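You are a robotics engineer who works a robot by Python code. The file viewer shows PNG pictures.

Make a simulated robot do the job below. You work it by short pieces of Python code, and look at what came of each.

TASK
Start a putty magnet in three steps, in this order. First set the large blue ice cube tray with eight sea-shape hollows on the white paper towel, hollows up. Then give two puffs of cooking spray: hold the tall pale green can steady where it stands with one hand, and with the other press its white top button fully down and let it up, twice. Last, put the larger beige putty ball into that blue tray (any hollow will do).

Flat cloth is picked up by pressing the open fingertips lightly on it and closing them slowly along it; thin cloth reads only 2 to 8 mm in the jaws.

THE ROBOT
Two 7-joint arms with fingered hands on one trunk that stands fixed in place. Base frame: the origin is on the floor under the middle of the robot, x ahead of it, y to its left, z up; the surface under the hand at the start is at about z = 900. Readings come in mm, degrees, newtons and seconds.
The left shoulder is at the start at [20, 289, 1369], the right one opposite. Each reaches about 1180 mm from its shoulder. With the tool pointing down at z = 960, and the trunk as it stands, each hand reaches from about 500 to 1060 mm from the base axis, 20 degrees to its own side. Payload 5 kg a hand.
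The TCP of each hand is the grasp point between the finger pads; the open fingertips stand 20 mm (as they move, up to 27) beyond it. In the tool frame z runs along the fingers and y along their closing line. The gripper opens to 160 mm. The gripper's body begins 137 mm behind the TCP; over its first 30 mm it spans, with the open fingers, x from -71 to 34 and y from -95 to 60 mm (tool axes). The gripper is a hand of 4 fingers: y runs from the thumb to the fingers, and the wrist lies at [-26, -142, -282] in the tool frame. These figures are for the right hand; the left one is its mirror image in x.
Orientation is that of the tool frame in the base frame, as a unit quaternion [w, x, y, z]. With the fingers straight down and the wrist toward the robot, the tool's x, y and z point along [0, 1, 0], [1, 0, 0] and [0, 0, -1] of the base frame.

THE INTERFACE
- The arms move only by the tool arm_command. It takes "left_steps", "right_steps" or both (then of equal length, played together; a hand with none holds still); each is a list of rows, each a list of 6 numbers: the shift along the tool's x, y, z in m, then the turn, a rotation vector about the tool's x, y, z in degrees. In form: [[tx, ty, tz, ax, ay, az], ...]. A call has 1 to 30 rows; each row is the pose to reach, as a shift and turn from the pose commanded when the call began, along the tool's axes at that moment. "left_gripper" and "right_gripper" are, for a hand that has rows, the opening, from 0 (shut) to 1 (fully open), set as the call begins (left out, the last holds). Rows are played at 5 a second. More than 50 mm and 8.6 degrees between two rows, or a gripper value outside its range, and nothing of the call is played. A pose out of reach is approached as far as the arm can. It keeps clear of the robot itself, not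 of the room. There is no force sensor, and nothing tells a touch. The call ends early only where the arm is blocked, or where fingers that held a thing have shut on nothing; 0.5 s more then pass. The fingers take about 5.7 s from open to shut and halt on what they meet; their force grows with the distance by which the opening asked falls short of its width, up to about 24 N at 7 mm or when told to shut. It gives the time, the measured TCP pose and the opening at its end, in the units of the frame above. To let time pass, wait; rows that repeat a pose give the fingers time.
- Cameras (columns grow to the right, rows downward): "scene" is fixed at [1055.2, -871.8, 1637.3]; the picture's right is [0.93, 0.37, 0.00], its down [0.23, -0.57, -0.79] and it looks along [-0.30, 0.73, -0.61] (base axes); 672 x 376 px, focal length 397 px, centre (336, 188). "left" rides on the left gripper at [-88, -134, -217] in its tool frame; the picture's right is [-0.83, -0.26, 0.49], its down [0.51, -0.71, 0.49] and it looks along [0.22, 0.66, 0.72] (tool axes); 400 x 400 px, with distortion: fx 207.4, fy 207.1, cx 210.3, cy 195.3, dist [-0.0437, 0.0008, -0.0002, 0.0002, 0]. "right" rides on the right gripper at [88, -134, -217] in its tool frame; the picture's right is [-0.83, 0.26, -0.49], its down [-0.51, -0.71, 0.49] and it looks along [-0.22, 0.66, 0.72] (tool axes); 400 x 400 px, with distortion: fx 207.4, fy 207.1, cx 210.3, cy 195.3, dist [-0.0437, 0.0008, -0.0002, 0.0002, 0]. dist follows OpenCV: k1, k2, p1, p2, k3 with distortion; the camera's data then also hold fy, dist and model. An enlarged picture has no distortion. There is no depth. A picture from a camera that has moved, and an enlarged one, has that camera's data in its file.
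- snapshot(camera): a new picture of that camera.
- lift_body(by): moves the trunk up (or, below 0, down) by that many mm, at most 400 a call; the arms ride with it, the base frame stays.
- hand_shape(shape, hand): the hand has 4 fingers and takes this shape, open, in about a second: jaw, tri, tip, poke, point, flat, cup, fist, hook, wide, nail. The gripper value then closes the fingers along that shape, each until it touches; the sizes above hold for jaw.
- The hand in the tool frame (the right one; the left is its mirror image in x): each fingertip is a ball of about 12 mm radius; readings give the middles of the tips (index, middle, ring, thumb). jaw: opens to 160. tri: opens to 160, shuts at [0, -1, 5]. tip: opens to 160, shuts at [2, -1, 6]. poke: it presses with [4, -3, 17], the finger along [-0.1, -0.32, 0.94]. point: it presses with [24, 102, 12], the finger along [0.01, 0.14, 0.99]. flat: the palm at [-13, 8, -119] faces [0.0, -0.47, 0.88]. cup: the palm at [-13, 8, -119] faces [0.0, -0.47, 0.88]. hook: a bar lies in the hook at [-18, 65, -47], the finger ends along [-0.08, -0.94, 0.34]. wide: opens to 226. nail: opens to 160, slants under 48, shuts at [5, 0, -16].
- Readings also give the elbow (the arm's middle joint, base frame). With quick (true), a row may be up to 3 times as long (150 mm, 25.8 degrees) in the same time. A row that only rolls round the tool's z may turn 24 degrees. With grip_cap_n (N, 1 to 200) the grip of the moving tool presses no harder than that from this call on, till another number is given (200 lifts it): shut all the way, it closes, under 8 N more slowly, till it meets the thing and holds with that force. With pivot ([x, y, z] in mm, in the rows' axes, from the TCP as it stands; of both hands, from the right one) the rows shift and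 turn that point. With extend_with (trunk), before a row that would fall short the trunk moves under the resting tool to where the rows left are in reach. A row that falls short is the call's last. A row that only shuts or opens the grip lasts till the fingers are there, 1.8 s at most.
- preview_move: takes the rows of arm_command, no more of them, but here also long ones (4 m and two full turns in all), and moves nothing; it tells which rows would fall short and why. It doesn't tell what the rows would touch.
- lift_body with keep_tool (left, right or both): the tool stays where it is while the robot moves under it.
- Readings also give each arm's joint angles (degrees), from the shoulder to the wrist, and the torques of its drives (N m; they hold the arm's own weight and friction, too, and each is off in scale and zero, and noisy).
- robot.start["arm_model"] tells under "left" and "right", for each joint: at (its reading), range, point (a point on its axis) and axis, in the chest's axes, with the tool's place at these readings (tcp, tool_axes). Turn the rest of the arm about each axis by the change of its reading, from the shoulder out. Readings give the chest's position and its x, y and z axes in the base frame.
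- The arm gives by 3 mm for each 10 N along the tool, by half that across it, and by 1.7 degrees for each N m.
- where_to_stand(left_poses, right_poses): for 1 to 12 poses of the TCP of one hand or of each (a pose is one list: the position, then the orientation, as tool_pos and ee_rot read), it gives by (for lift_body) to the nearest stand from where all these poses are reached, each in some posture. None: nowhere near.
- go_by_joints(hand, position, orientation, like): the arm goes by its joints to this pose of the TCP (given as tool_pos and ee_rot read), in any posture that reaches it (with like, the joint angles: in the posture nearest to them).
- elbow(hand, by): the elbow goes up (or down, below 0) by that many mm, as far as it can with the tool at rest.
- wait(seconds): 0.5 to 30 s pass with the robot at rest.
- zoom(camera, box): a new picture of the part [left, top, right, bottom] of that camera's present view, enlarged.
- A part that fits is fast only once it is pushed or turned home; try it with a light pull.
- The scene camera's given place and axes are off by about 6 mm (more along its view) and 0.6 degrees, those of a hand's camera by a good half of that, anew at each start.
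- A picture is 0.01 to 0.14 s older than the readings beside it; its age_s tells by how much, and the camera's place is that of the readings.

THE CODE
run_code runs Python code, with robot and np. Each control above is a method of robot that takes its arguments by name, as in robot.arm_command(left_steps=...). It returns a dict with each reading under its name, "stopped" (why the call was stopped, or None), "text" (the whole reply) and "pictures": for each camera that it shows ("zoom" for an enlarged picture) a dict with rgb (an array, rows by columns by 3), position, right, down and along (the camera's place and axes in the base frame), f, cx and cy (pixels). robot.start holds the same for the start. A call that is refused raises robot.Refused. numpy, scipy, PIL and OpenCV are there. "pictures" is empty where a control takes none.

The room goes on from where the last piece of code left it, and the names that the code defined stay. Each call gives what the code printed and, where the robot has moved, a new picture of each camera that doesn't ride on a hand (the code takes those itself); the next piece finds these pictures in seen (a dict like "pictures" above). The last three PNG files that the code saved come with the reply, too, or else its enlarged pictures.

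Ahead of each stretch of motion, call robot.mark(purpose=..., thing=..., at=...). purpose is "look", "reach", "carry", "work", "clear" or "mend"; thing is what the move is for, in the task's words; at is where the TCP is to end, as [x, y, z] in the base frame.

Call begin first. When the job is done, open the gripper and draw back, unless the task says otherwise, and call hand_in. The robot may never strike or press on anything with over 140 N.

Request:
begin()

```text
The code runs in /workdir/runs/start0.
time_s: 0.0
left_tool_pos: [793.4, 83.6, 1302.0]
left_ee_rot: [-0.001, 0.707, 0.707, -0.001]
left_finger_gap: 159.5
left_shape: jaw
left_fingertips: [[-11.7, 91.1, 4.7], [19.1, 92.5, 6.0], [48.5, 93.2, -0.1], [-0.1, -92.8, 3.0]]
left_joint angles: [133.1, 18.1, 53.5, 84.7, 100.2, 56.3, -118.2]
left_joint torques: [45.61, -4.35, 26.86, -25.62, -2.56, -2.15, 0.55]
left_elbow: [353.8, 401.0, 1646.6]
right_tool_pos: [590.7, -472.3, 1203.4]
right_ee_rot: [-0.001, 0.707, 0.707, 0.0]
right_finger_gap: 159.4
right_shape: jaw
right_fingertips: [[10.0, 91.2, 5.5], [-18.7, 91.4, 5.8], [-47.7, 92.6, -0.6], [0.2, -93.1, 3.5]]
right_joint angles: [169.5, 23.1, -16.3, 121.4, -20.6, -7.2, -7.5]
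right_joint torques: [27.41, -15.61, 12.51, -13.18, 0.54, 2.09, 0.4]
right_elbow: [126.6, -474.3, 1760.2]
trunk travel left (down, up): [-370.0, 320.0]
chest position: [9.5, -3.5, 1367.8]
chest axes: [[1.0, 0.0, -0.0072], [0.0, 1.0, 0.0019], [0.0072, -0.0019, 1.0]]
at 0 s; pictures: scene
```

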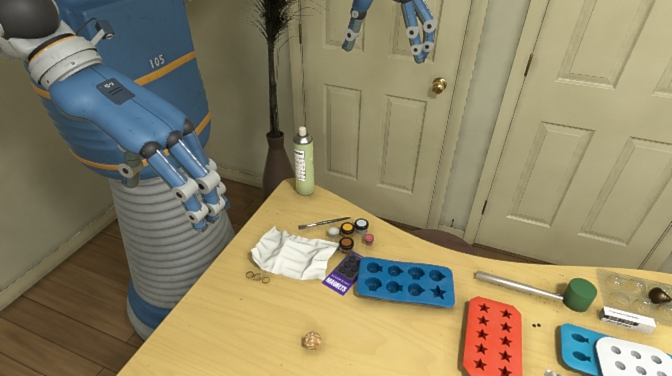

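```python
from PIL import Image
import json
print({k:(v if k not in('pictures','text') else None) for k,v in robot.start.items()})
def save(p,name,s=1):
    im=Image.fromarray(p['rgb'])
    if s!=1: im=im.resize((int(im.width*s),int(im.height*s)),Image.LANCZOS)
    im.save(name)
S=robot.snapshot(camera='scene')['pictures']['scene']
print({k:v for k,v in S.items() if k!='rgb'})
L0=robot.snapshot(camera='left')['pictures']['left']
R0=robot.snapshot(camera='right')['pictures']['right']
print({k:v for k,v in L0.items() if k!='rgb'})
save(S,'s.png',2);save(L0,'l.png',2);save(R0,'r.png',2)
```

```text
{'stopped': None, 'text': None, 'time_s': 0.0, 'left_tool_pos': [793.4, 83.6, 1302.0], 'left_ee_rot': [-0.001, 0.707, 0.707, -0.001], 'left_finger_gap': 159.5, 'left_shape': 'jaw', 'left_fingertips': [[-11.7, 91.1, 4.7], [19.1, 92.5, 6.0], [48.5, 93.2, -0.1], [-0.1, -92.8, 3.0]], 'left_joint angles': [133.1, 18.1, 53.5, 84.7, 100.2, 56.3, -118.2], 'left_joint torques': [45.61, -4.35, 26.86, -25.62, -2.56, -2.15, 0.55], 'left_elbow': [353.8, 401.0, 1646.6], 'right_tool_pos': [590.7, -472.3, 1203.4], 'right_ee_rot': [-0.001, 0.707, 0.707, 0.0], 'right_finger_gap': 159.4, 'right_shape': 'jaw', 'right_fingertips': [[10.0, 91.2, 5.5], [-18.7, 91.4, 5.8], [-47.7, 92.6, -0.6], [0.2, -93.1, 3.5]], 'right_joint angles': [169.5, 23.1, -16.3, 121.4, -20.6, -7.2, -7.5], 'right_joint torques': [27.41, -15.61, 12.51, -13.18, 0.54, 2.09, 0.4], 'right_elbow': [126.6, -474.3, 1760.2], 'trunk travel left (down, up)': [-370.0, 320.0], 'chest position': [9.5, -3.5, 1367.8], 'chest axes': [[1.0, 0.0, -0.0072], [0.0, 1.0, 0.0019], [0.0072, -0.0019, 1.0]], 'pictures': None, 'arm_model': {'left': {'at': [133.07, 18.13, 53.54, 84.74, 100.17, 56.25, -118.22], 'range': [[-66.0, 170.0], [-23.0, 147.0], [-147.0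, 147.0], [2.0, 144.0], [-164.0, 164.0], [-115.0, 115.0], [-172.0, 172.0]], 'point': [[10.2, 210.8, 0.6], [10.2, 291.6, 0.5], [102.7, 333.5, 88.1], [339.0, 404.8, 283.7], [447.0, 321.2, 281.1], [629.8, 115.4, 226.0], [663.4, 115.3, 182.5]], 'axis': [[0.0, -1.0, 0.0019], [-0.6881, 0.0014, 0.7256], [-0.6896, -0.3124, -0.6534], [0.4193, 0.5634, -0.7119], [-0.6512, 0.733, 0.1966], [0.6966, 0.4747, 0.538], [-0.6121, 0.002, 0.7908]], 'slides': [False, False, False, False, False, False, False], 'tcp': [775.9, 88.3, -54.0], 'tool_axes': [[-0.0005, 1.0, -0.0029], [0.9999, 0.0005, 0.0129], [0.0129, -0.0029, -0.9999]]}, 'right': {'at': [169.52, 23.05, -16.35, 121.44, -20.58, -7.19, -7.46], 'range': [[-66.0, 170.0], [-23.0, 147.0], [-147.0, 147.0], [2.0, 144.0], [-164.0, 164.0], [-115.0, 115.0], [-172.0, 172.0]], 'point': [[10.2, -205.7, 1.4], [10.2, -286.5, 1.5], [31.8, -338.8, 123.2], [114.2, -469.9, 397.5], [228.9, -488.5, 325.7], [427.0, -493.5, 126.9], [460.7, -493.6, 83.4]], 'axis': [[0.0, -1.0, 0.0019], [0.9846, -0.0003, -0.1749], [0.1609, -0.3899, 0.9067], [0.3428, 0.8835, 0.3191], [0.7057, -0.018, -0.7083], [-0.103, -0.9917, -0.0774], [0.6124, -0.0019, -0.7905]], 'slides': [False, False, False, False, False, False, False], 'tcp': [573.2, -467.8, -153.2], 'tool_axes': [[0.0003, 1.0, -0.0022], [0.9999, -0.0003, 0.0133], [0.0133, -0.0022, -0.9999]]}}}
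{'position': array([1055.2, -871.8, 1637.3]), 'right': array([0.9272, 0.3746, 0.    ]), 'down': array([ 0.2294, -0.5679, -0.7905]), 'along': array([-0.2961,  0.7329, -0.6125]), 'f': 397.4, 'cx': 336.0, 'cy': 188.0, 'age_s': 0.015}
{'position': array([ 661.9,   -5.8, 1520. ]), 'right': array([-0.2584, -0.8342, -0.4872]), 'down': array([-0.7099,  0.506 , -0.49  ]), 'along': array([ 0.6552,  0.2192, -0.7229]), 'f': 207.4, 'cx': 210.3, 'cy': 195.3, 'fy': 207.1, 'dist': array([-0.0437,  0.0008, -0.0002,  0.0002,  0.    ]), 'model': 'radial', 'age_s': 0.025}
at 0 s; pictures: s.png, l.png, r.png
```

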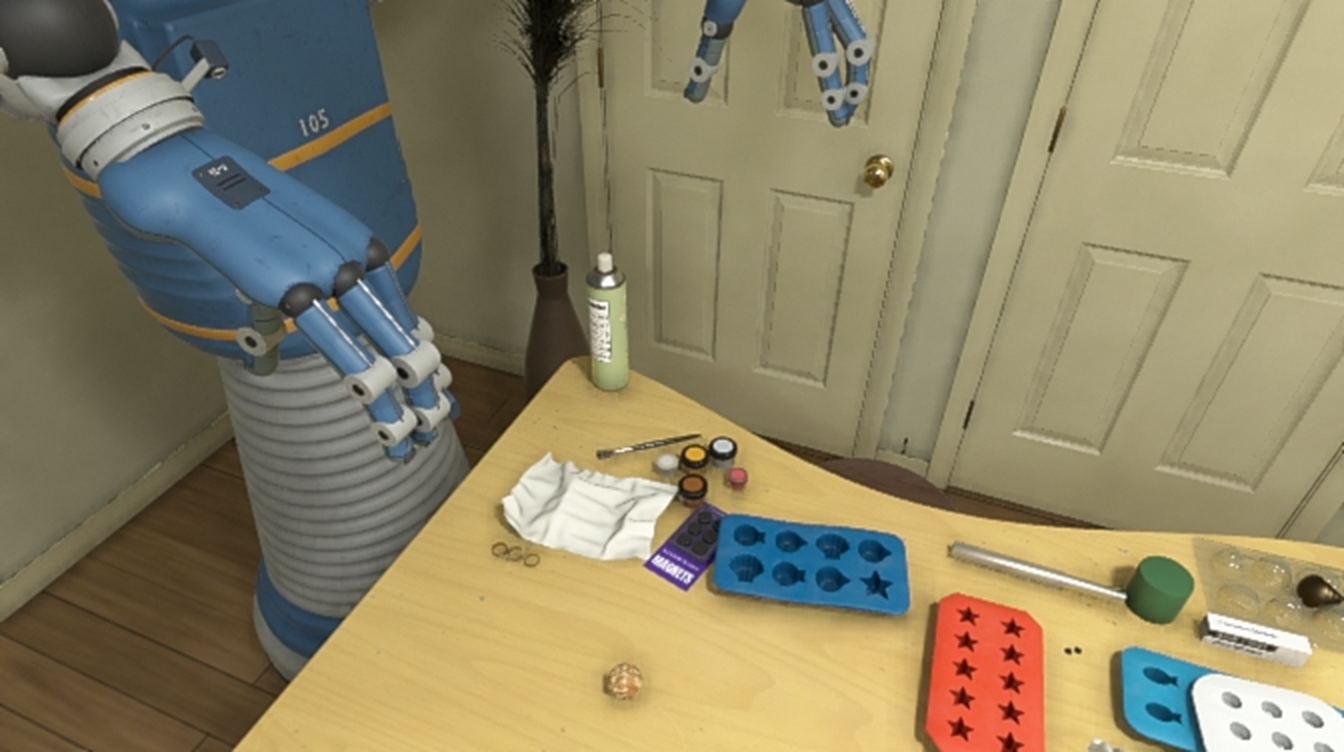

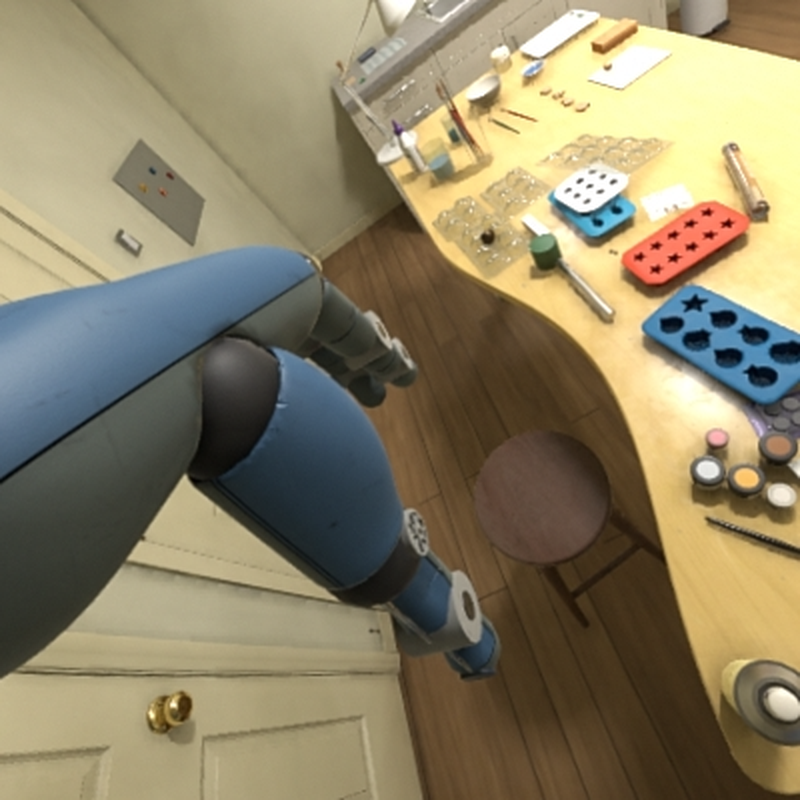

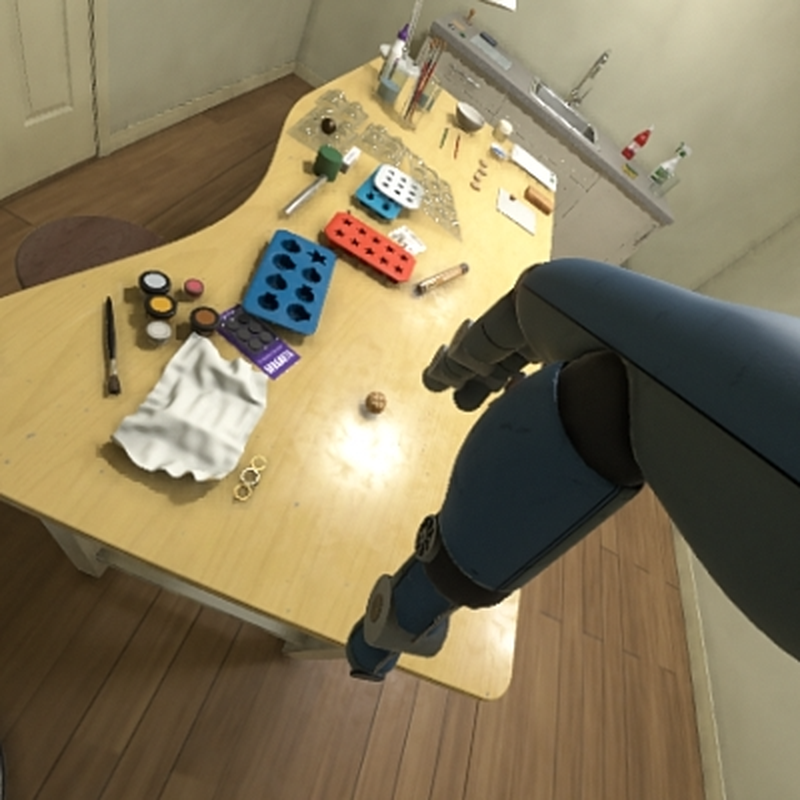

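```python
def zm(cam,box,name=None):
    p=robot.zoom(camera=cam,box=box)['pictures']['zoom']
    if name: save(p,name)
    return p
Z1=zm('scene',[235,200,375,310],'z1.png')
Z2=zm('scene',[335,230,475,330],'z2.png')
Z3=zm('scene',[260,115,350,205],'z3.png')
for z in (Z1,Z2,Z3): print(z['rgb'].shape,{k:v for k,v in z.items() if k!='rgb'})
```

```text
(376, 672, 3) {'position': array([1055.2, -871.8, 1637.3]), 'right': array([0.9272, 0.3746, 0.    ]), 'down': array([ 0.2294, -0.5679, -0.7905]), 'along': array([-0.2961,  0.7329, -0.6125]), 'f': 1358.4, 'cx': 442.0, 'cy': -41.0, 'age_s': 0.015}
(376, 672, 3) {'position': array([1055.2, -871.8, 1637.3]), 'right': array([0.9272, 0.3746, 0.    ]), 'down': array([ 0.2294, -0.5679, -0.7905]), 'along': array([-0.2961,  0.7329, -0.6125]), 'f': 1494.3, 'cx': 76.6, 'cy': -157.9, 'age_s': 0.015}
(376, 672, 3) {'position': array([1055.2, -871.8, 1637.3]), 'right': array([0.9272, 0.3746, 0.    ]), 'down': array([ 0.2294, -0.5679, -0.7905]), 'along': array([-0.2961,  0.7329, -0.6125]), 'f': 1660.3, 'cx': 465.5, 'cy': 305.0, 'age_s': 0.015}
at 0 s; pictures: z1.png, z2.png, z3.png
```

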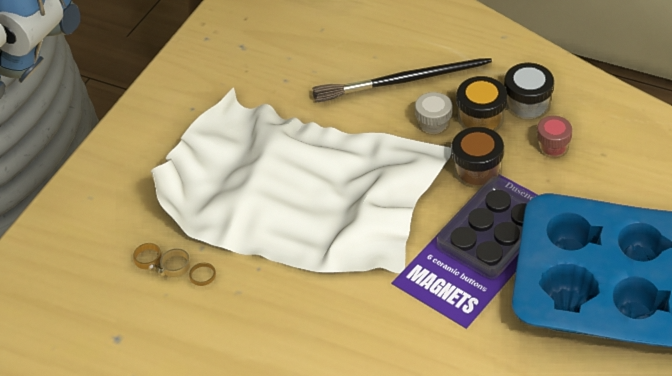

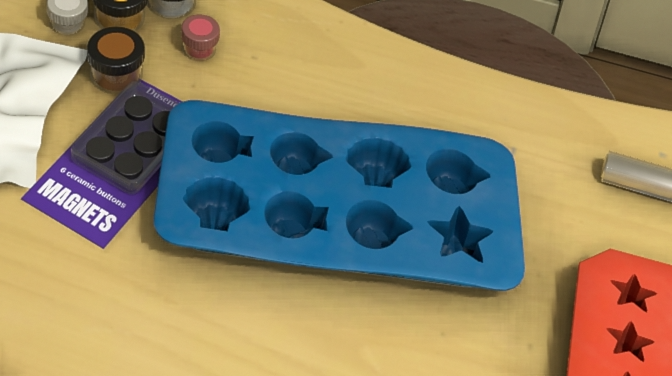

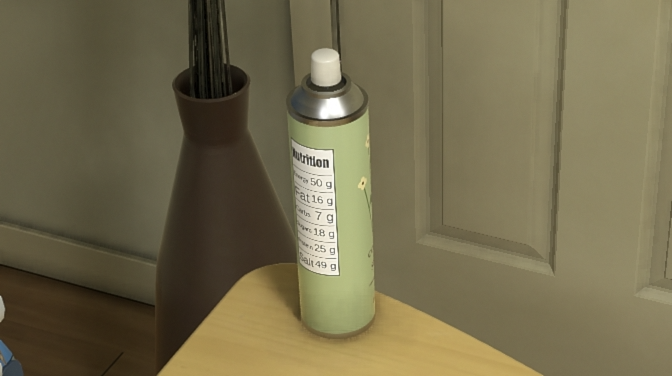

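```python
Z4=zm('scene',[280,320,345,360],'z4.png')
Z5=zm('right',[40,100,200,260],'z5.png')
Z6=zm('left',[250,0,350,100],'z6.png')
for z in (Z4,Z5,Z6): print(z['rgb'].shape,{k:v for k,v in z.items() if k!='rgb'})
save(Z5,'z5.png',2);save(Z6,'z6.png',2)
```

```text
(376, 672, 3) {'position': array([1055.2, -871.8, 1637.3]), 'right': array([0.9272, 0.3746, 0.    ]), 'down': array([ 0.2294, -0.5679, -0.7905]), 'along': array([-0.2961,  0.7329, -0.6125]), 'f': 3735.7, 'cx': 556.9, 'cy': -1240.8, 'age_s': 0.015}
(400, 400, 3) {'position': array([ 457.3, -382.6, 1421.2]), 'right': array([ 0.2602, -0.8348,  0.4852]), 'down': array([-0.7094, -0.5062, -0.4905]), 'along': array([ 0.6551, -0.2166, -0.7238]), 'f': 495.5, 'cx': 424.6, 'cy': 238.5, 'age_s': 0.016}
(400, 400, 3) {'position': array([ 661.9,   -5.8, 1520. ]), 'right': array([-0.2584, -0.8342, -0.4872]), 'down': array([-0.7099,  0.506 , -0.49  ]), 'along': array([ 0.6552,  0.2192, -0.7229]), 'f': 736.7, 'cx': -136.4, 'cy': 742.5, 'age_s': 0.025}
at 0 s; pictures: z4.png, z5.png, z6.png
```

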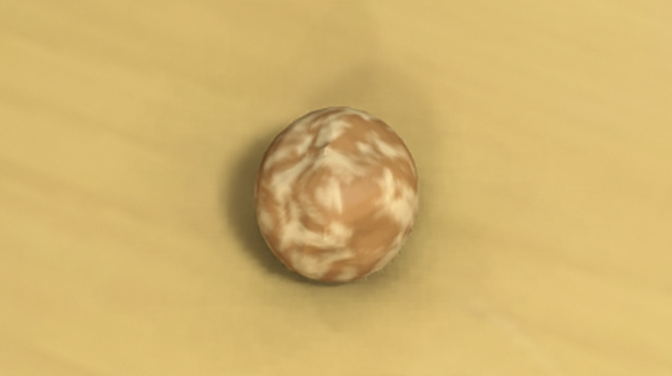

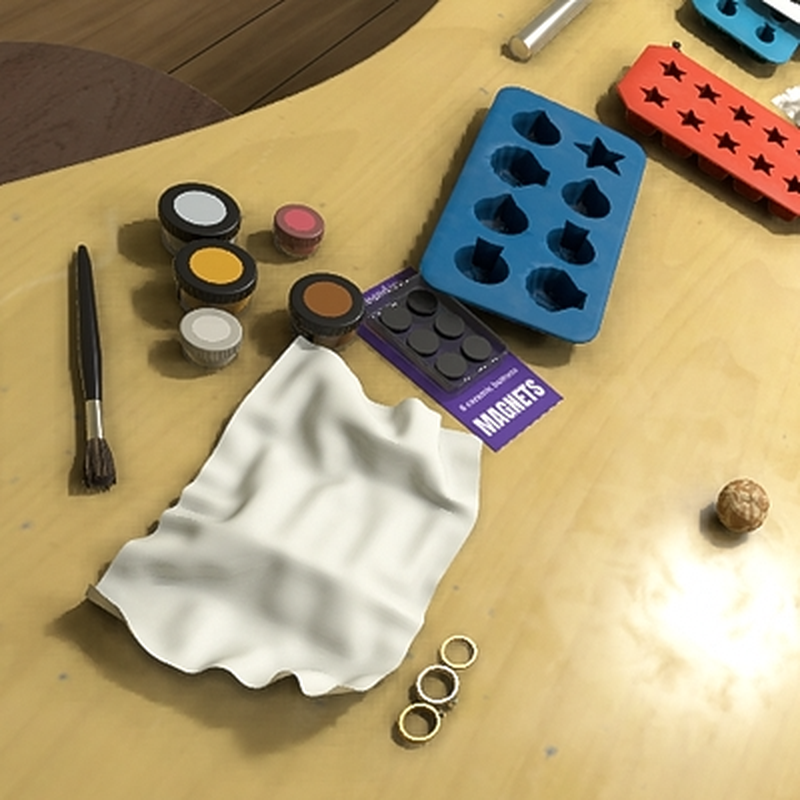

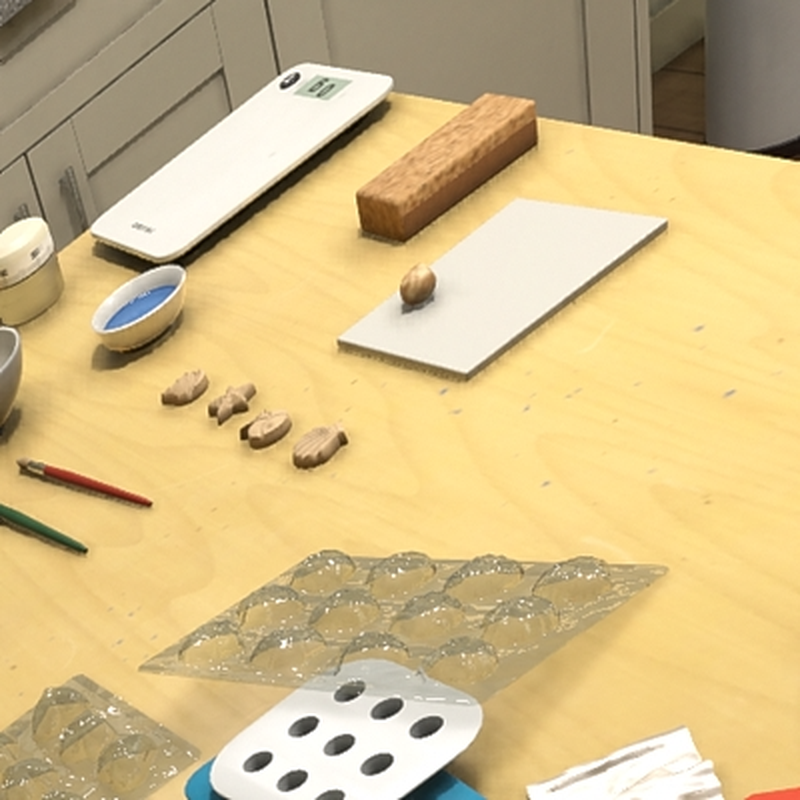

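```python
import cv2
from scipy.spatial.transform import Rotation as Rot, Slerp
np.set_printoptions(precision=1,suppress=True,linewidth=150)
def ray(p,u,v):
    if 'dist' in p and p.get('dist') is not None:
        K=np.array([[p['f'],0,p['cx']],[0,p.get('fy',p['f']),p['cy']],[0,0,1]])
        x,y=cv2.undistortPoints(np.array([[[u,v]]],float),K,np.array(p['dist'],float))[0,0]
    else:
        x=(u-p['cx'])/p['f'];y=(v-p['cy'])/p['f']
    d=np.array(p['along'])+x*np.array(p['right'])+y*np.array(p['down'])
    return np.array(p['position'],float),d/np.linalg.norm(d)
def onz(p,u,v,z):
    o,d=ray(p,u,v);return o+d*(z-o[2])/d[2]
def tri(*obs):
    A=np.zeros((3,3));b=np.zeros(3);rs=[ray(*o) for o in obs]
    for o,d in rs:
        M=np.eye(3)-np.outer(d,d);A+=M;b+=M@o
    X=np.linalg.solve(A,b)
    return X,np.array([np.linalg.norm(np.cross(X-o,d)) for o,d in rs])
def proj(p,X):
    X=np.atleast_2d(np.array(X,float))-np.array(p['position'])
    c=np.stack([X@np.array(p['right']),X@np.array(p['down']),X@np.array(p['along'])],1)
    x=c[:,0]/c[:,2];y=c[:,1]/c[:,2]
    if p.get('dist') is not None:
        k1,k2,p1,p2,k3=p['dist'];r=x*x+y*y;f=1+k1*r+k2*r*r+k3*r**3
        x,y=x*f+2*p1*x*y+p2*(r+2*x*x),y*f+p1*(r+2*y*y)+2*p2*x*y
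    return np.stack([p['cx']+p['f']*x,p['cy']+p.get('fy',p['f'])*y],1)
print('ball',tri((Z4,337,195),(Z5,743/2,505/2)))
b=tri((Z4,337,195),(Z5,743/2,505/2))[0]
print('diam',163/3735.7*((b-Z4['position'])@Z4['along']))
b2=onz(Z6,418/2,284/2,917);print(b2, 36/2/736.7*((b2-Z6['position'])@Z6['along']))
print('orange jar',tri((Z1,481,91),(Z5,216/2,265/2),(L0,745/2,479/2)))
print('brown jar',tri((Z1,478,144),(Z5,327/2,299/2),(L0,778/2,446/2)))
print('pink',tri((Z1,555,128),(Z5,299/2,219/2),(L0,717/2,437/2)))
print('card corner',tri((Z1,467,328),(Z5,564/2,398/2)),tri((Z1,391,283),(Z5,497/2,452/2)))
print('ring',tri((Z1,203,272),(Z5,459/2,651/2)))
print('towel corners',tri((Z1,233,87),(Z5,89/2,586/2)),tri((Z1,452,147),(Z5,300/2,336/2)),tri((Z1,403,272),(Z5,482/2,437/2)),tri((Z1,152,171),(Z5,310/2,695/2)))
Z7=zm('left',[310,130,400,220]);save(Z7,'z7.png',2)
Z8=zm('right',[110,105,180,175]);save(Z8,'z8.png',2)
Z9=zm('left',[340,320,400,380]);save(Z9,'z9.png',2)
```

```text
ball (array([ 848.3, -477. ,  909.2]), array([3.6, 3.6]))
diam 34.75722701438017
[1877.6 -644.3  917. ] 26.693026545221674
orange jar (array([ 799.3, -164.5,  931.7]), array([3. , 7.3, 5.8]))
brown jar (array([ 816.3, -217.1,  932. ]), array([3.7, 8.4, 6.7]))
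pink (array([ 860.9, -173.2,  924.9]), array([3.9, 9.1, 7.1]))
card corner (array([ 861.7, -343.8,  895.1]), array([2.5, 2.5])) (array([ 800.4, -329.4,  896. ]), array([2.4, 2.4]))
ring (array([ 678.9, -372.2,  899.8]), array([2.1, 2.1]))
towel corners (array([ 620.8, -223.3,  921.7]), array([0.7, 0.7])) (array([ 795.7, -207.4,  909.1]), array([1.4, 1.4])) (array([ 804.3, -317.5,  896.1]), array([2.6, 2.6])) (array([ 616. , -327.8,  930.7]), array([2.1, 2.1]))
at 0 s; pictures: z7.png, z8.png, z9.png
```

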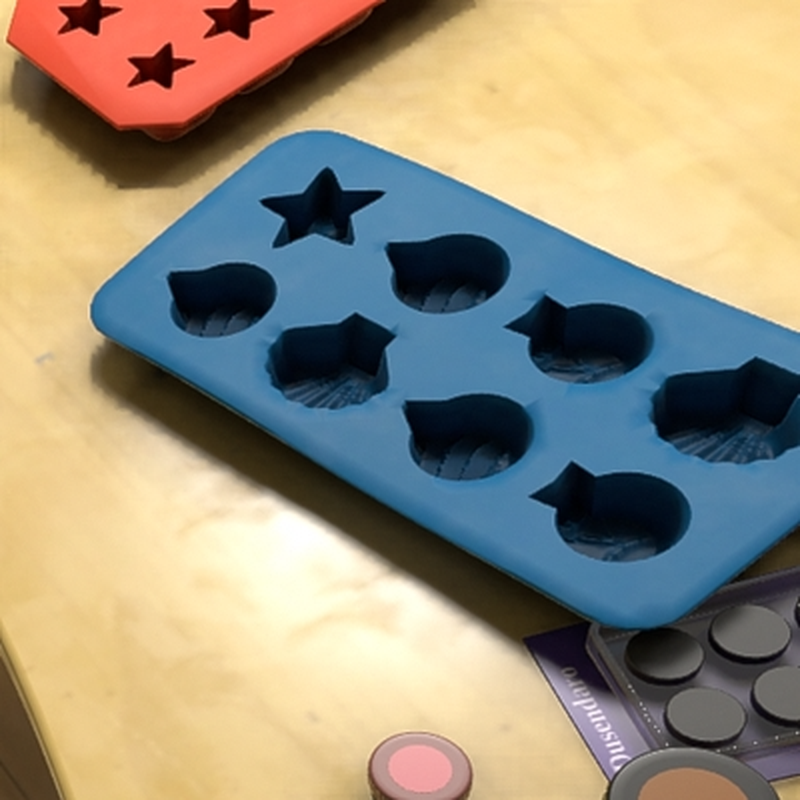

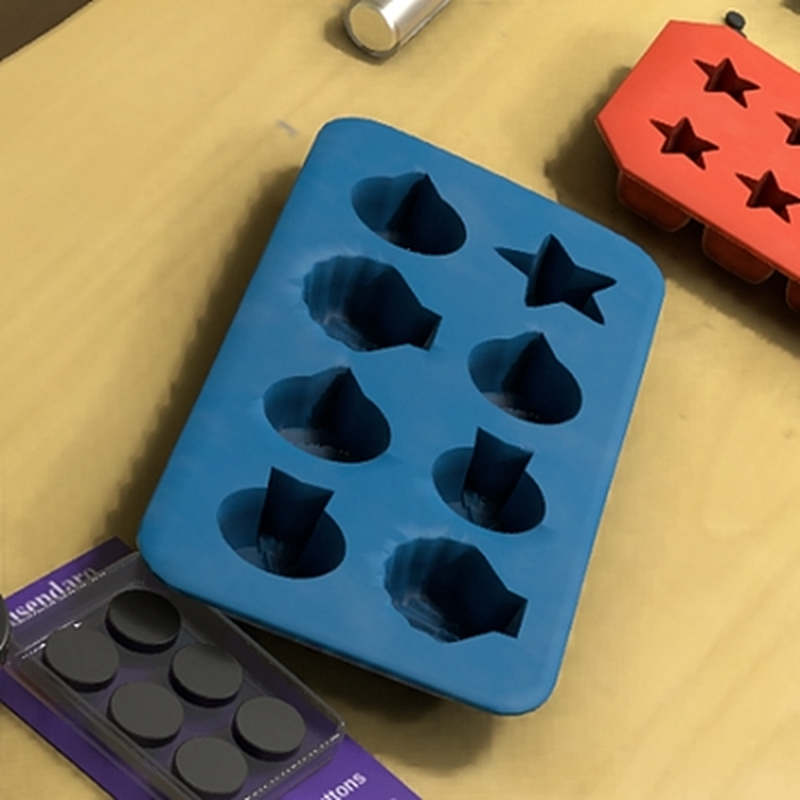

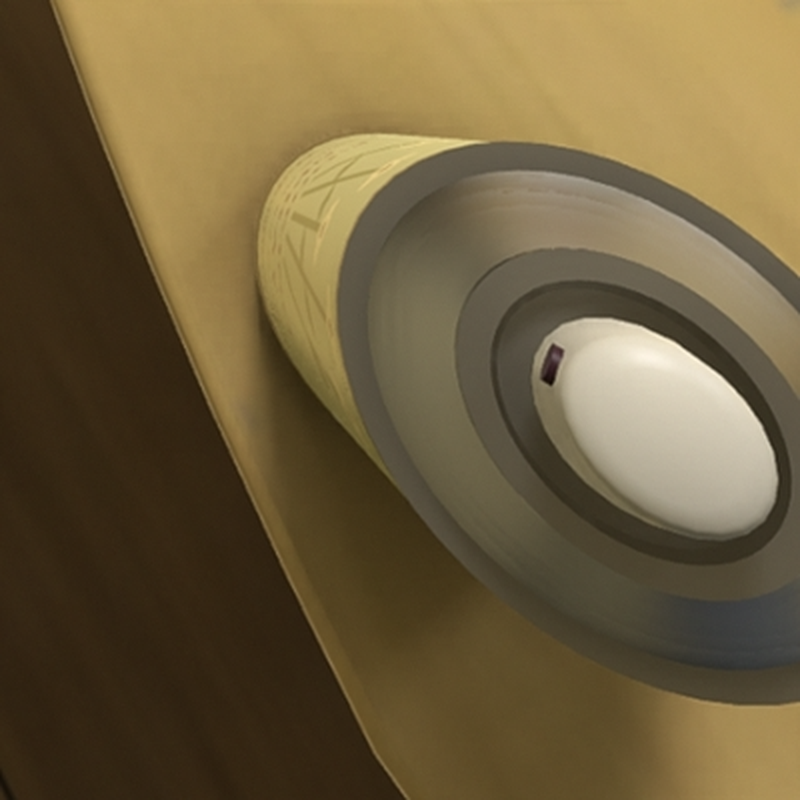

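```python
from PIL import ImageDraw
def Rq(q): return Rot.from_quat([q[1],q[2],q[3],q[0]])
def qR(R):
    q=R.as_quat();return [q[3],q[0],q[1],q[2]]
def tips(st,h): return np.array(st[h+'_tool_pos'])+Rq(st[h+'_ee_rot']).apply(np.array(st[h+'_fingertips']))
st=robot.start
def overlay(p,pts,name,s=2,rad=None):
    im=Image.fromarray(p['rgb']).resize((p['rgb'].shape[1]*s,p['rgb'].shape[0]*s),Image.LANCZOS);d=ImageDraw.Draw(im)
    pts=np.atleast_2d(pts)
    for X,(u,v) in zip(pts,proj(p,pts)):
        r=2 if rad is None else rad*p['f']/((X-p['position'])@p['along'])*s
        d.ellipse([u*s-r,v*s-r,u*s+r,v*s+r],outline='red')
    im.save(name)
ZA=zm('scene',[110,150,250,240]);overlay(ZA,tips(st,'right'),'a.png',2,12)
ZB=zm('scene',[330,5,450,75]);overlay(ZB,tips(st,'left'),'b.png',2,12)
ZC=zm('scene',[345,250,465,315]);save(ZC,'c.png',2)
```

```text
at 0 s; pictures: a.png, b.png, c.png
```

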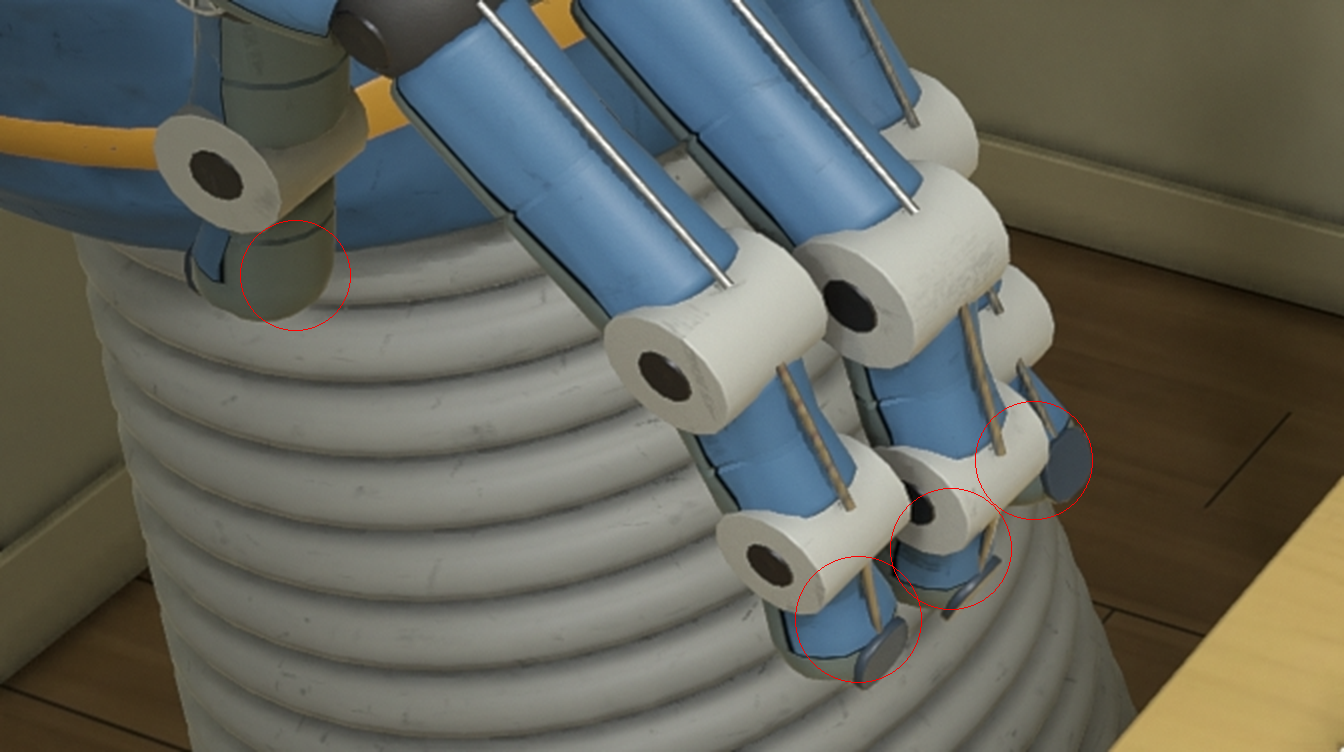

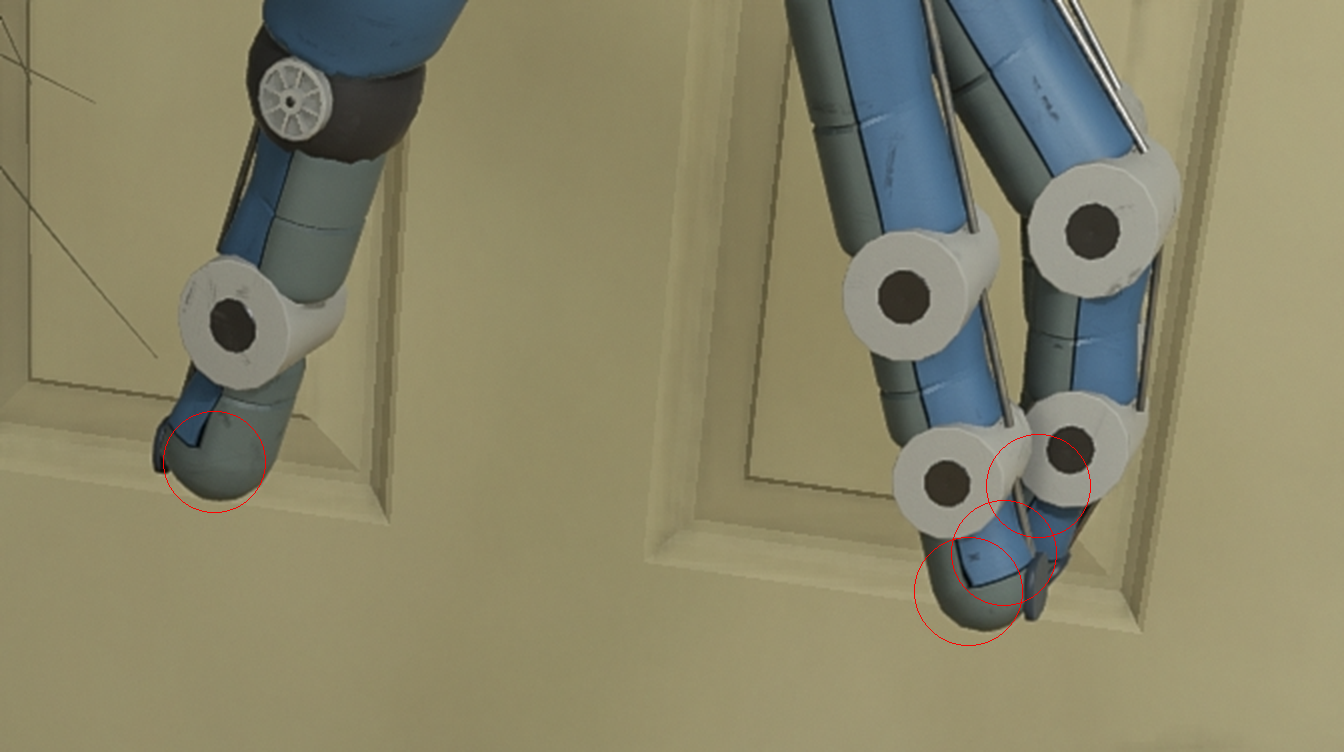

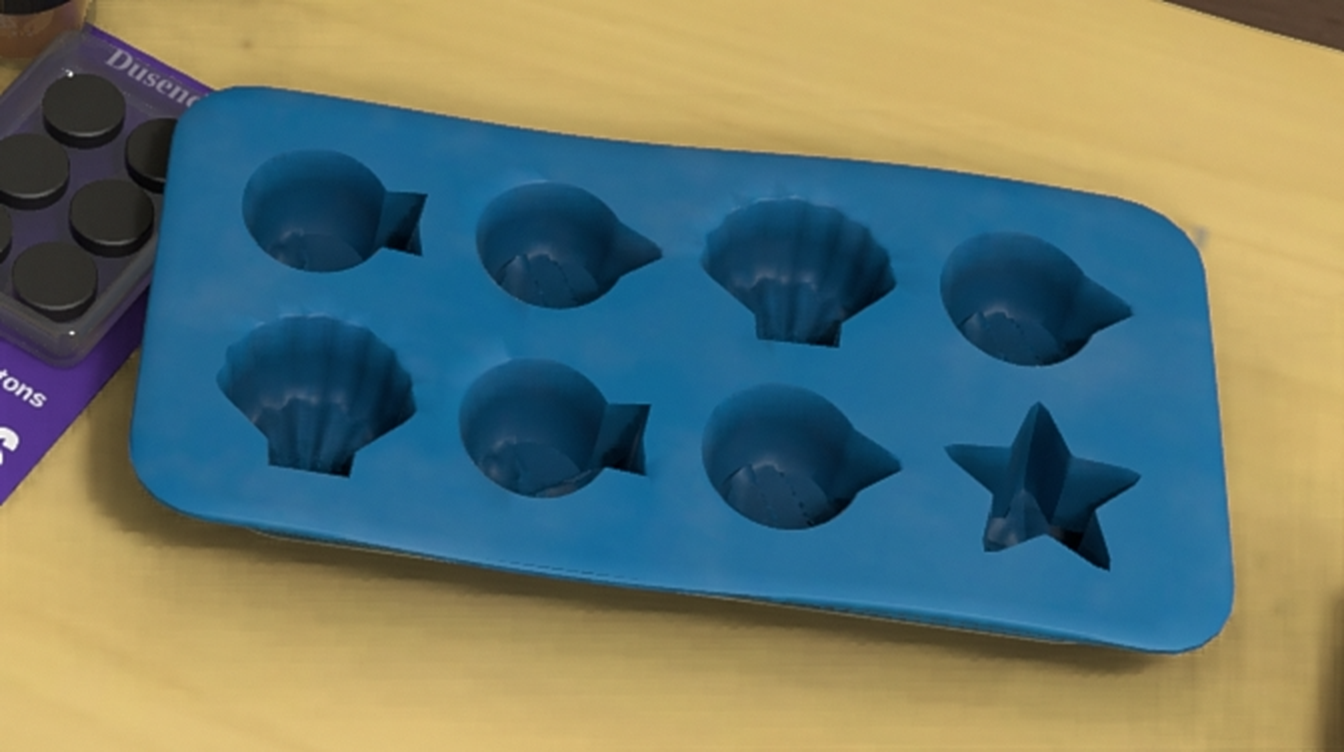

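```python
from scipy.optimize import least_squares
for z in (S,Z1,Z2,Z3,Z4,ZA,ZB,ZC): z['cam']='scene'
for z in (R0,Z5,Z8): z['cam']='right'
for z in (L0,Z6,Z7,Z9): z['cam']='left'
def zm(cam,box,name=None,s=2):
    p=robot.zoom(camera=cam,box=box)['pictures']['zoom'];p['cam']=cam
    if name: save(p,name,s)
    return p
def snap(cam,name=None,s=2):
    p=robot.snapshot(camera=cam)['pictures'][cam];p['cam']=cam
    if name: save(p,name,s)
    return p
CAL={c:np.zeros(6) for c in('scene','left','right')}
def cor(p,cal=None):
    c=(cal or CAL)[p['cam']]
    A=np.stack([p['right'],p['down'],p['along']],1)
    B=A@Rot.from_rotvec(np.radians(c[3:])).as_matrix()
    q=dict(p);q['position']=p['position']+A@c[:3];q['right'],q['down'],q['along']=B.T
    return q
h=lambda p,u,v:(p,u/2,v/2)
OBS={
'd4':[h(ZC,1133,313),h(Z7,169,272),h(Z8,427,172)],
'd2':[h(ZC,663,254),h(Z7,404,400),h(Z8,347,365)],
'd3':[h(ZC,903,466),h(Z7,387,243),h(Z8,541,331)],
'f1a':[h(ZC,428,194),h(Z7,529,497),h(Z8,273,466)],
'f1b':[h(ZC,423,256),h(Z7,572,461),h(Z8,334,491)],
'f2a':[h(ZC,651,404),h(Z7,505,327),h(Z8,477,426)],
'f2b':[h(ZC,647,476),h(Z7,546,292),h(Z8,533,453)],
's1':[h(ZC,1039,401),h(Z7,273,247),h(Z8,496,249)],
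's2':[h(ZC,1141,476),h(Z7,260,203),h(Z8,553,233)],
's3':[h(ZC,1110,571),h(Z7,329,166),h(Z8,616,281)],
's4':[h(ZC,984,551),h(Z7,385,192),h(Z8,605,324)],
's5':[h(ZC,945,448),h(Z7,353,245),h(Z8,527,299)],
'sh3a':[h(ZC,756,339),h(Z7,396,334),h(Z8,431,351)],
'sh3b':[h(ZC,839,348),h(Z7,357,312),h(Z8,442,317)],
'sh1a':[h(ZC,268,465),h(Z8,517,638)],
'sh1b':[h(ZC,350,478),h(Z8,528,600),h(Z7,756,357)],
'oj':[(Z1,481,91),h(Z5,216,265)],
'wj':[(Z1,529,77),h(Z5,198,208)],
'bj':[(Z1,478,144),h(Z5,327,299)],
'pj':[(Z1,555,128),h(Z5,299,219),h(Z7,420,768)],
'c1':[(Z1,467,328),h(Z5,564,398)],
'c2':[(Z1,391,283),h(Z5,497,452)],
'c3':[h(ZC,89,25),h(Z7,523,638),h(Z8,116,537)],
'ring':[(Z1,203,272),h(Z5,459,651)],
'ball':[(Z4,337,195),h(Z5,743,505)],
't1':[(Z1,233,87),h(Z5,89,586)],
't2':[(Z1,452,147),h(Z5,300,336)],
't3':[(Z1,403,272),h(Z5,482,437)],
'btn':[(Z3,325,55),h(Z9,668,432)],
}
tr=tips(st,'right');tl=tips(st,'left')
KNOWN=[(h(ZA,266,261),tr[3],2.5),(h(ZA,838,620),tr[2],2),(h(ZB,221,446),tl[3],2),(h(ZB,984,576),tl[0],2)]
PLANE=[('c1',900.5,2),('c2',900.5,2),('c3',900.5,2)]
def BA():
    global CAL,PT
    names=list(OBS)
    x0=np.concatenate([CAL['scene'],CAL['left'],CAL['right']]+[tri(*[(cor(p),u,v) for p,u,v in OBS[n]])[0] for n in names])
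    def res(x):
        cal={'scene':x[:6],'left':x[6:12],'right':x[12:18]}
        r=[x[:6]/[4,4,7,.4,.4,.4],x[6:12]/[2.2,2.2,3.5,.22,.22,.22],x[12:18]/[2.2,2.2,3.5,.22,.22,.22]]
        P=dict(zip(names,x[18:].reshape(-1,3)));cache={}
        def C(p):
            if id(p) not in cache: cache[id(p)]=cor(p,cal)
            return cache[id(p)]
        for n in names:
            for p,u,v in OBS[n]:
                q=C(p);dep=(P[n]-q['position'])@q['along']
                r.append((proj(q,P[n])[0]-[u,v])*dep/q['f']/0.7)
        for (p,u,v),X,s in KNOWN:
            q=C(p);dep=(X-q['position'])@q['along']
            r.append((proj(q,X)[0]-[u,v])*dep/q['f']/s)
        for n,z,s in PLANE: r.append([(P[n][2]-z)/s])
        return np.concatenate(r)
    s=least_squares(res,x0)
    CAL={'scene':s.x[:6],'left':s.x[6:12],'right':s.x[12:18]}
    PT=dict(zip(names,s.x[18:].reshape(-1,3)))
    print('cost',s.cost,len(s.fun),'max',np.abs(s.fun).max());print({k:np.round(v,2).tolist() for k,v in CAL.items()})
    return s
s=BA()
for n in PT: print(n,PT[n],tri(*[(cor(p),u,v) for p,u,v in OBS[n]])[1])
print(s.fun[-11:])
```

```text
cost 1257.2466274721176 179 max 34.31425144429436
{'scene': [-5.8, 9.64, 18.63, 0.45, 0.34, -0.4], 'left': [-0.5, 5.45, 7.67, -0.92, 0.07, -0.46], 'right': [-2.6, -2.29, 2.34, -0.57, 0.41, 0.48]}
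d4 [1061.2 -225.7  921. ] [0.5 0.9 0.6]
d2 [ 969.6 -247.   921.8] [0.9 1.1 0.7]
d3 [1026.1 -282.   922.4] [0.7 0.7 0.2]
f1a [ 920.2 -250.5  922.3] [1.6 1.8 0.9]
f1b [ 924.  -266.8  922.5] [1.5 1.7 1. ]
f2a [ 976.4 -285.3  921.8] [1.2 1.4 0.9]
f2b [ 980.4 -302.2  921.3] [0.9 1.1 1.1]
s1 [1047.7 -256.1  921.9] [0.7 0.5 0.3]
s2 [1069.2 -265.6  920.7] [0.7 1.4 0.9]
s3 [1067.4 -290.2  920.9] [0.7 0.6 0.4]
s4 [1045.  -295.3  922. ] [0.2 0.2 0.1]
s5 [1032.7 -274.   923. ] [0.8 1.5 1.3]
sh3a [ 992.7 -261.5  921.9] [0.4 0.5 0.2]
sh3b [1007.8 -258.   922.2] [1.1 1.2 0.5]
sh1a [ 912.8 -327.3  921.2] [0.2 0.2]
sh1b [ 927.1 -325.2  922.3] [1.2 1.1 1.4]
oj [ 800.4 -160.9  926.4] [0.2 0.2]
wj [ 828.1 -132.1  925.7] [0.1 0.1]
bj [ 817.5 -212.4  925.2] [0.1 0.1]
pj [ 859.5 -171.5  921.4] [2.1 1.9 2.7]
c1 [ 860.7 -346.   898.8] [0.5 0.5]
c2 [ 800.8 -331.   898.7] [0.4 0.4]
c3 [ 864.9 -226.5  923.5] [19.7 19.9  5.7]
ring [ 681.1 -371.4  899.4] [0.8 0.8]
ball [ 847.  -476.9  911.6] [0.4 0.4]
t1 [ 624.4 -223.5  921. ] [0.5 0.5]
t2 [ 796.6 -210.9  912.1] [0.5 0.5]
t3 [ 804.7 -319.2  898.5] [0.1 0.1]
btn [ 618.7  -40.5 1110.2] [3.1 3.1]
[-1.  -1.5 -0.6 -2.3  0.7 -1.7  1.1 -1.2 -0.8 -0.9 11.5]
at 0 s; pictures: none, as the robot has not moved
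```

```python
OBS['c3']=[h(Z7,523,638),h(Z8,116,537)]
s=BA()
for n in PT: print(n,PT[n],tri(*[(cor(p),u,v) for p,u,v in OBS[n]])[1])
print(s.fun[-11:])
def ortho(p,z,x0,x1,y0,y1,name=None,k=2.5,grid=50,polys=()):
    xs=np.arange(x0,x1,1/k);ys=np.arange(y1,y0,-1/k)
    X,Y=np.meshgrid(xs,ys);P=np.stack([X.ravel(),Y.ravel(),np.full(X.size,z)],1)
    uv=proj(cor(p),P).reshape(*X.shape,2).astype(np.float32)-0.5
    im=Image.fromarray(cv2.remap(p['rgb'],uv[...,0],uv[...,1],cv2.INTER_CUBIC));d=ImageDraw.Draw(im,'RGBA')
    for x in range(int(np.ceil(x0/grid))*grid,x1,grid): d.line([((x-x0)*k,0),((x-x0)*k,im.height)],fill=(255,0,0,70));d.text(((x-x0)*k+2,2),str(x),fill='red')
    for y in range(int(np.ceil(y0/grid))*grid,y1,grid): d.line([(0,(y1-y)*k),(im.width,(y1-y)*k)],fill=(255,0,0,70));d.text((2,(y1-y)*k+2),str(y),fill='red')
    for pl in polys: d.line([((a[0]-x0)*k,(y1-a[1])*k) for a in pl],fill=(0,255,0,255))
    if name: im.save(name)
    return im
ZD=zm('scene',[235,200,475,335])
ortho(ZD,927,570,1130,-420,-100,'a.png')
ortho(ZD,903,570,1130,-420,-100,'b.png')
ortho(ZC,927,850,1110,-360,-170,'c.png',5,20)
```

```text
cost 20.17486677096875 177 max 1.7545410968230832
{'scene': [1.51, -1.31, 7.43, -0.13, -0.07, -0.35], 'left': [-1.24, 2.76, 6.14, -0.3, -0.27, 0.19], 'right': [2.32, -0.55, 3.32, -0.15, 0.38, 0.24]}
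d4 [1065.8 -226.6  923.1] [0.3 0.4 0.2]
d2 [ 973.9 -247.7  922.9] [0.3 0.4 0.2]
d3 [1030.5 -282.9  924. ] [0.1 0.  0.1]
f1a [ 924.4 -251.   922.9] [0.1 0.3 0.2]
f1b [ 928.2 -267.4  923.1] [0.1 0.2 0.1]
f2a [ 980.8 -286.1  923. ] [0.3 0.4 0.2]
f2b [ 984.7 -303.   922.5] [0.1 0.4 0.4]
s1 [1052.3 -257.   923.9] [0.2 0.4 0.4]
s2 [1073.9 -266.6  922.9] [0.2 0.7 0.6]
s3 [1072.1 -291.2  923. ] [0.3 0.5 0.5]
s4 [1049.5 -296.3  923.9] [0.3 0.3 0.2]
s5 [1037.2 -274.9  924.7] [0.7 0.8 1.2]
sh3a [ 997.1 -262.2  923.3] [0.5 0.6 0.2]
sh3b [1012.3 -258.8  923.7] [0.2 0.2 0.2]
sh1a [ 915.8 -329.8  923.8] [0. 0.]
sh1b [ 931.2 -326.   922.9] [0.2 0.2 0.3]
oj [ 802.  -164.1  928.9] [0.1 0.1]
wj [ 829.8 -134.9  927.9] [0. 0.]
bj [ 819.4 -215.4  927.8] [0.1 0.1]
pj [ 863.7 -171.6  921.2] [0.7 0.7 0.1]
c1 [ 863.5 -348.8  901.1] [0.2 0.2]
c2 [ 803.1 -334.3  901.2] [0. 0.]
c3 [ 893.3 -227.2  900.2] [0. 0.]
ring [ 682.8 -375.9  903.5] [0.1 0.1]
ball [ 850.1 -480.2  914.6] [0.3 0.3]
t1 [ 625.5 -228.7  925.1] [0.4 0.4]
t2 [ 798.4 -214.2  914.8] [0.4 0.4]
t3 [ 806.9 -322.6  901.5] [0.2 0.2]
btn [ 621.5  -38.4 1111.3] [0.1 0.1]
[ 0.9  0.1  0.2 -0.5  0.3 -0.1 -0.1  0.5  0.3  0.4 -0.2]
at 0 s; pictures: a.png, b.png, c.png
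```

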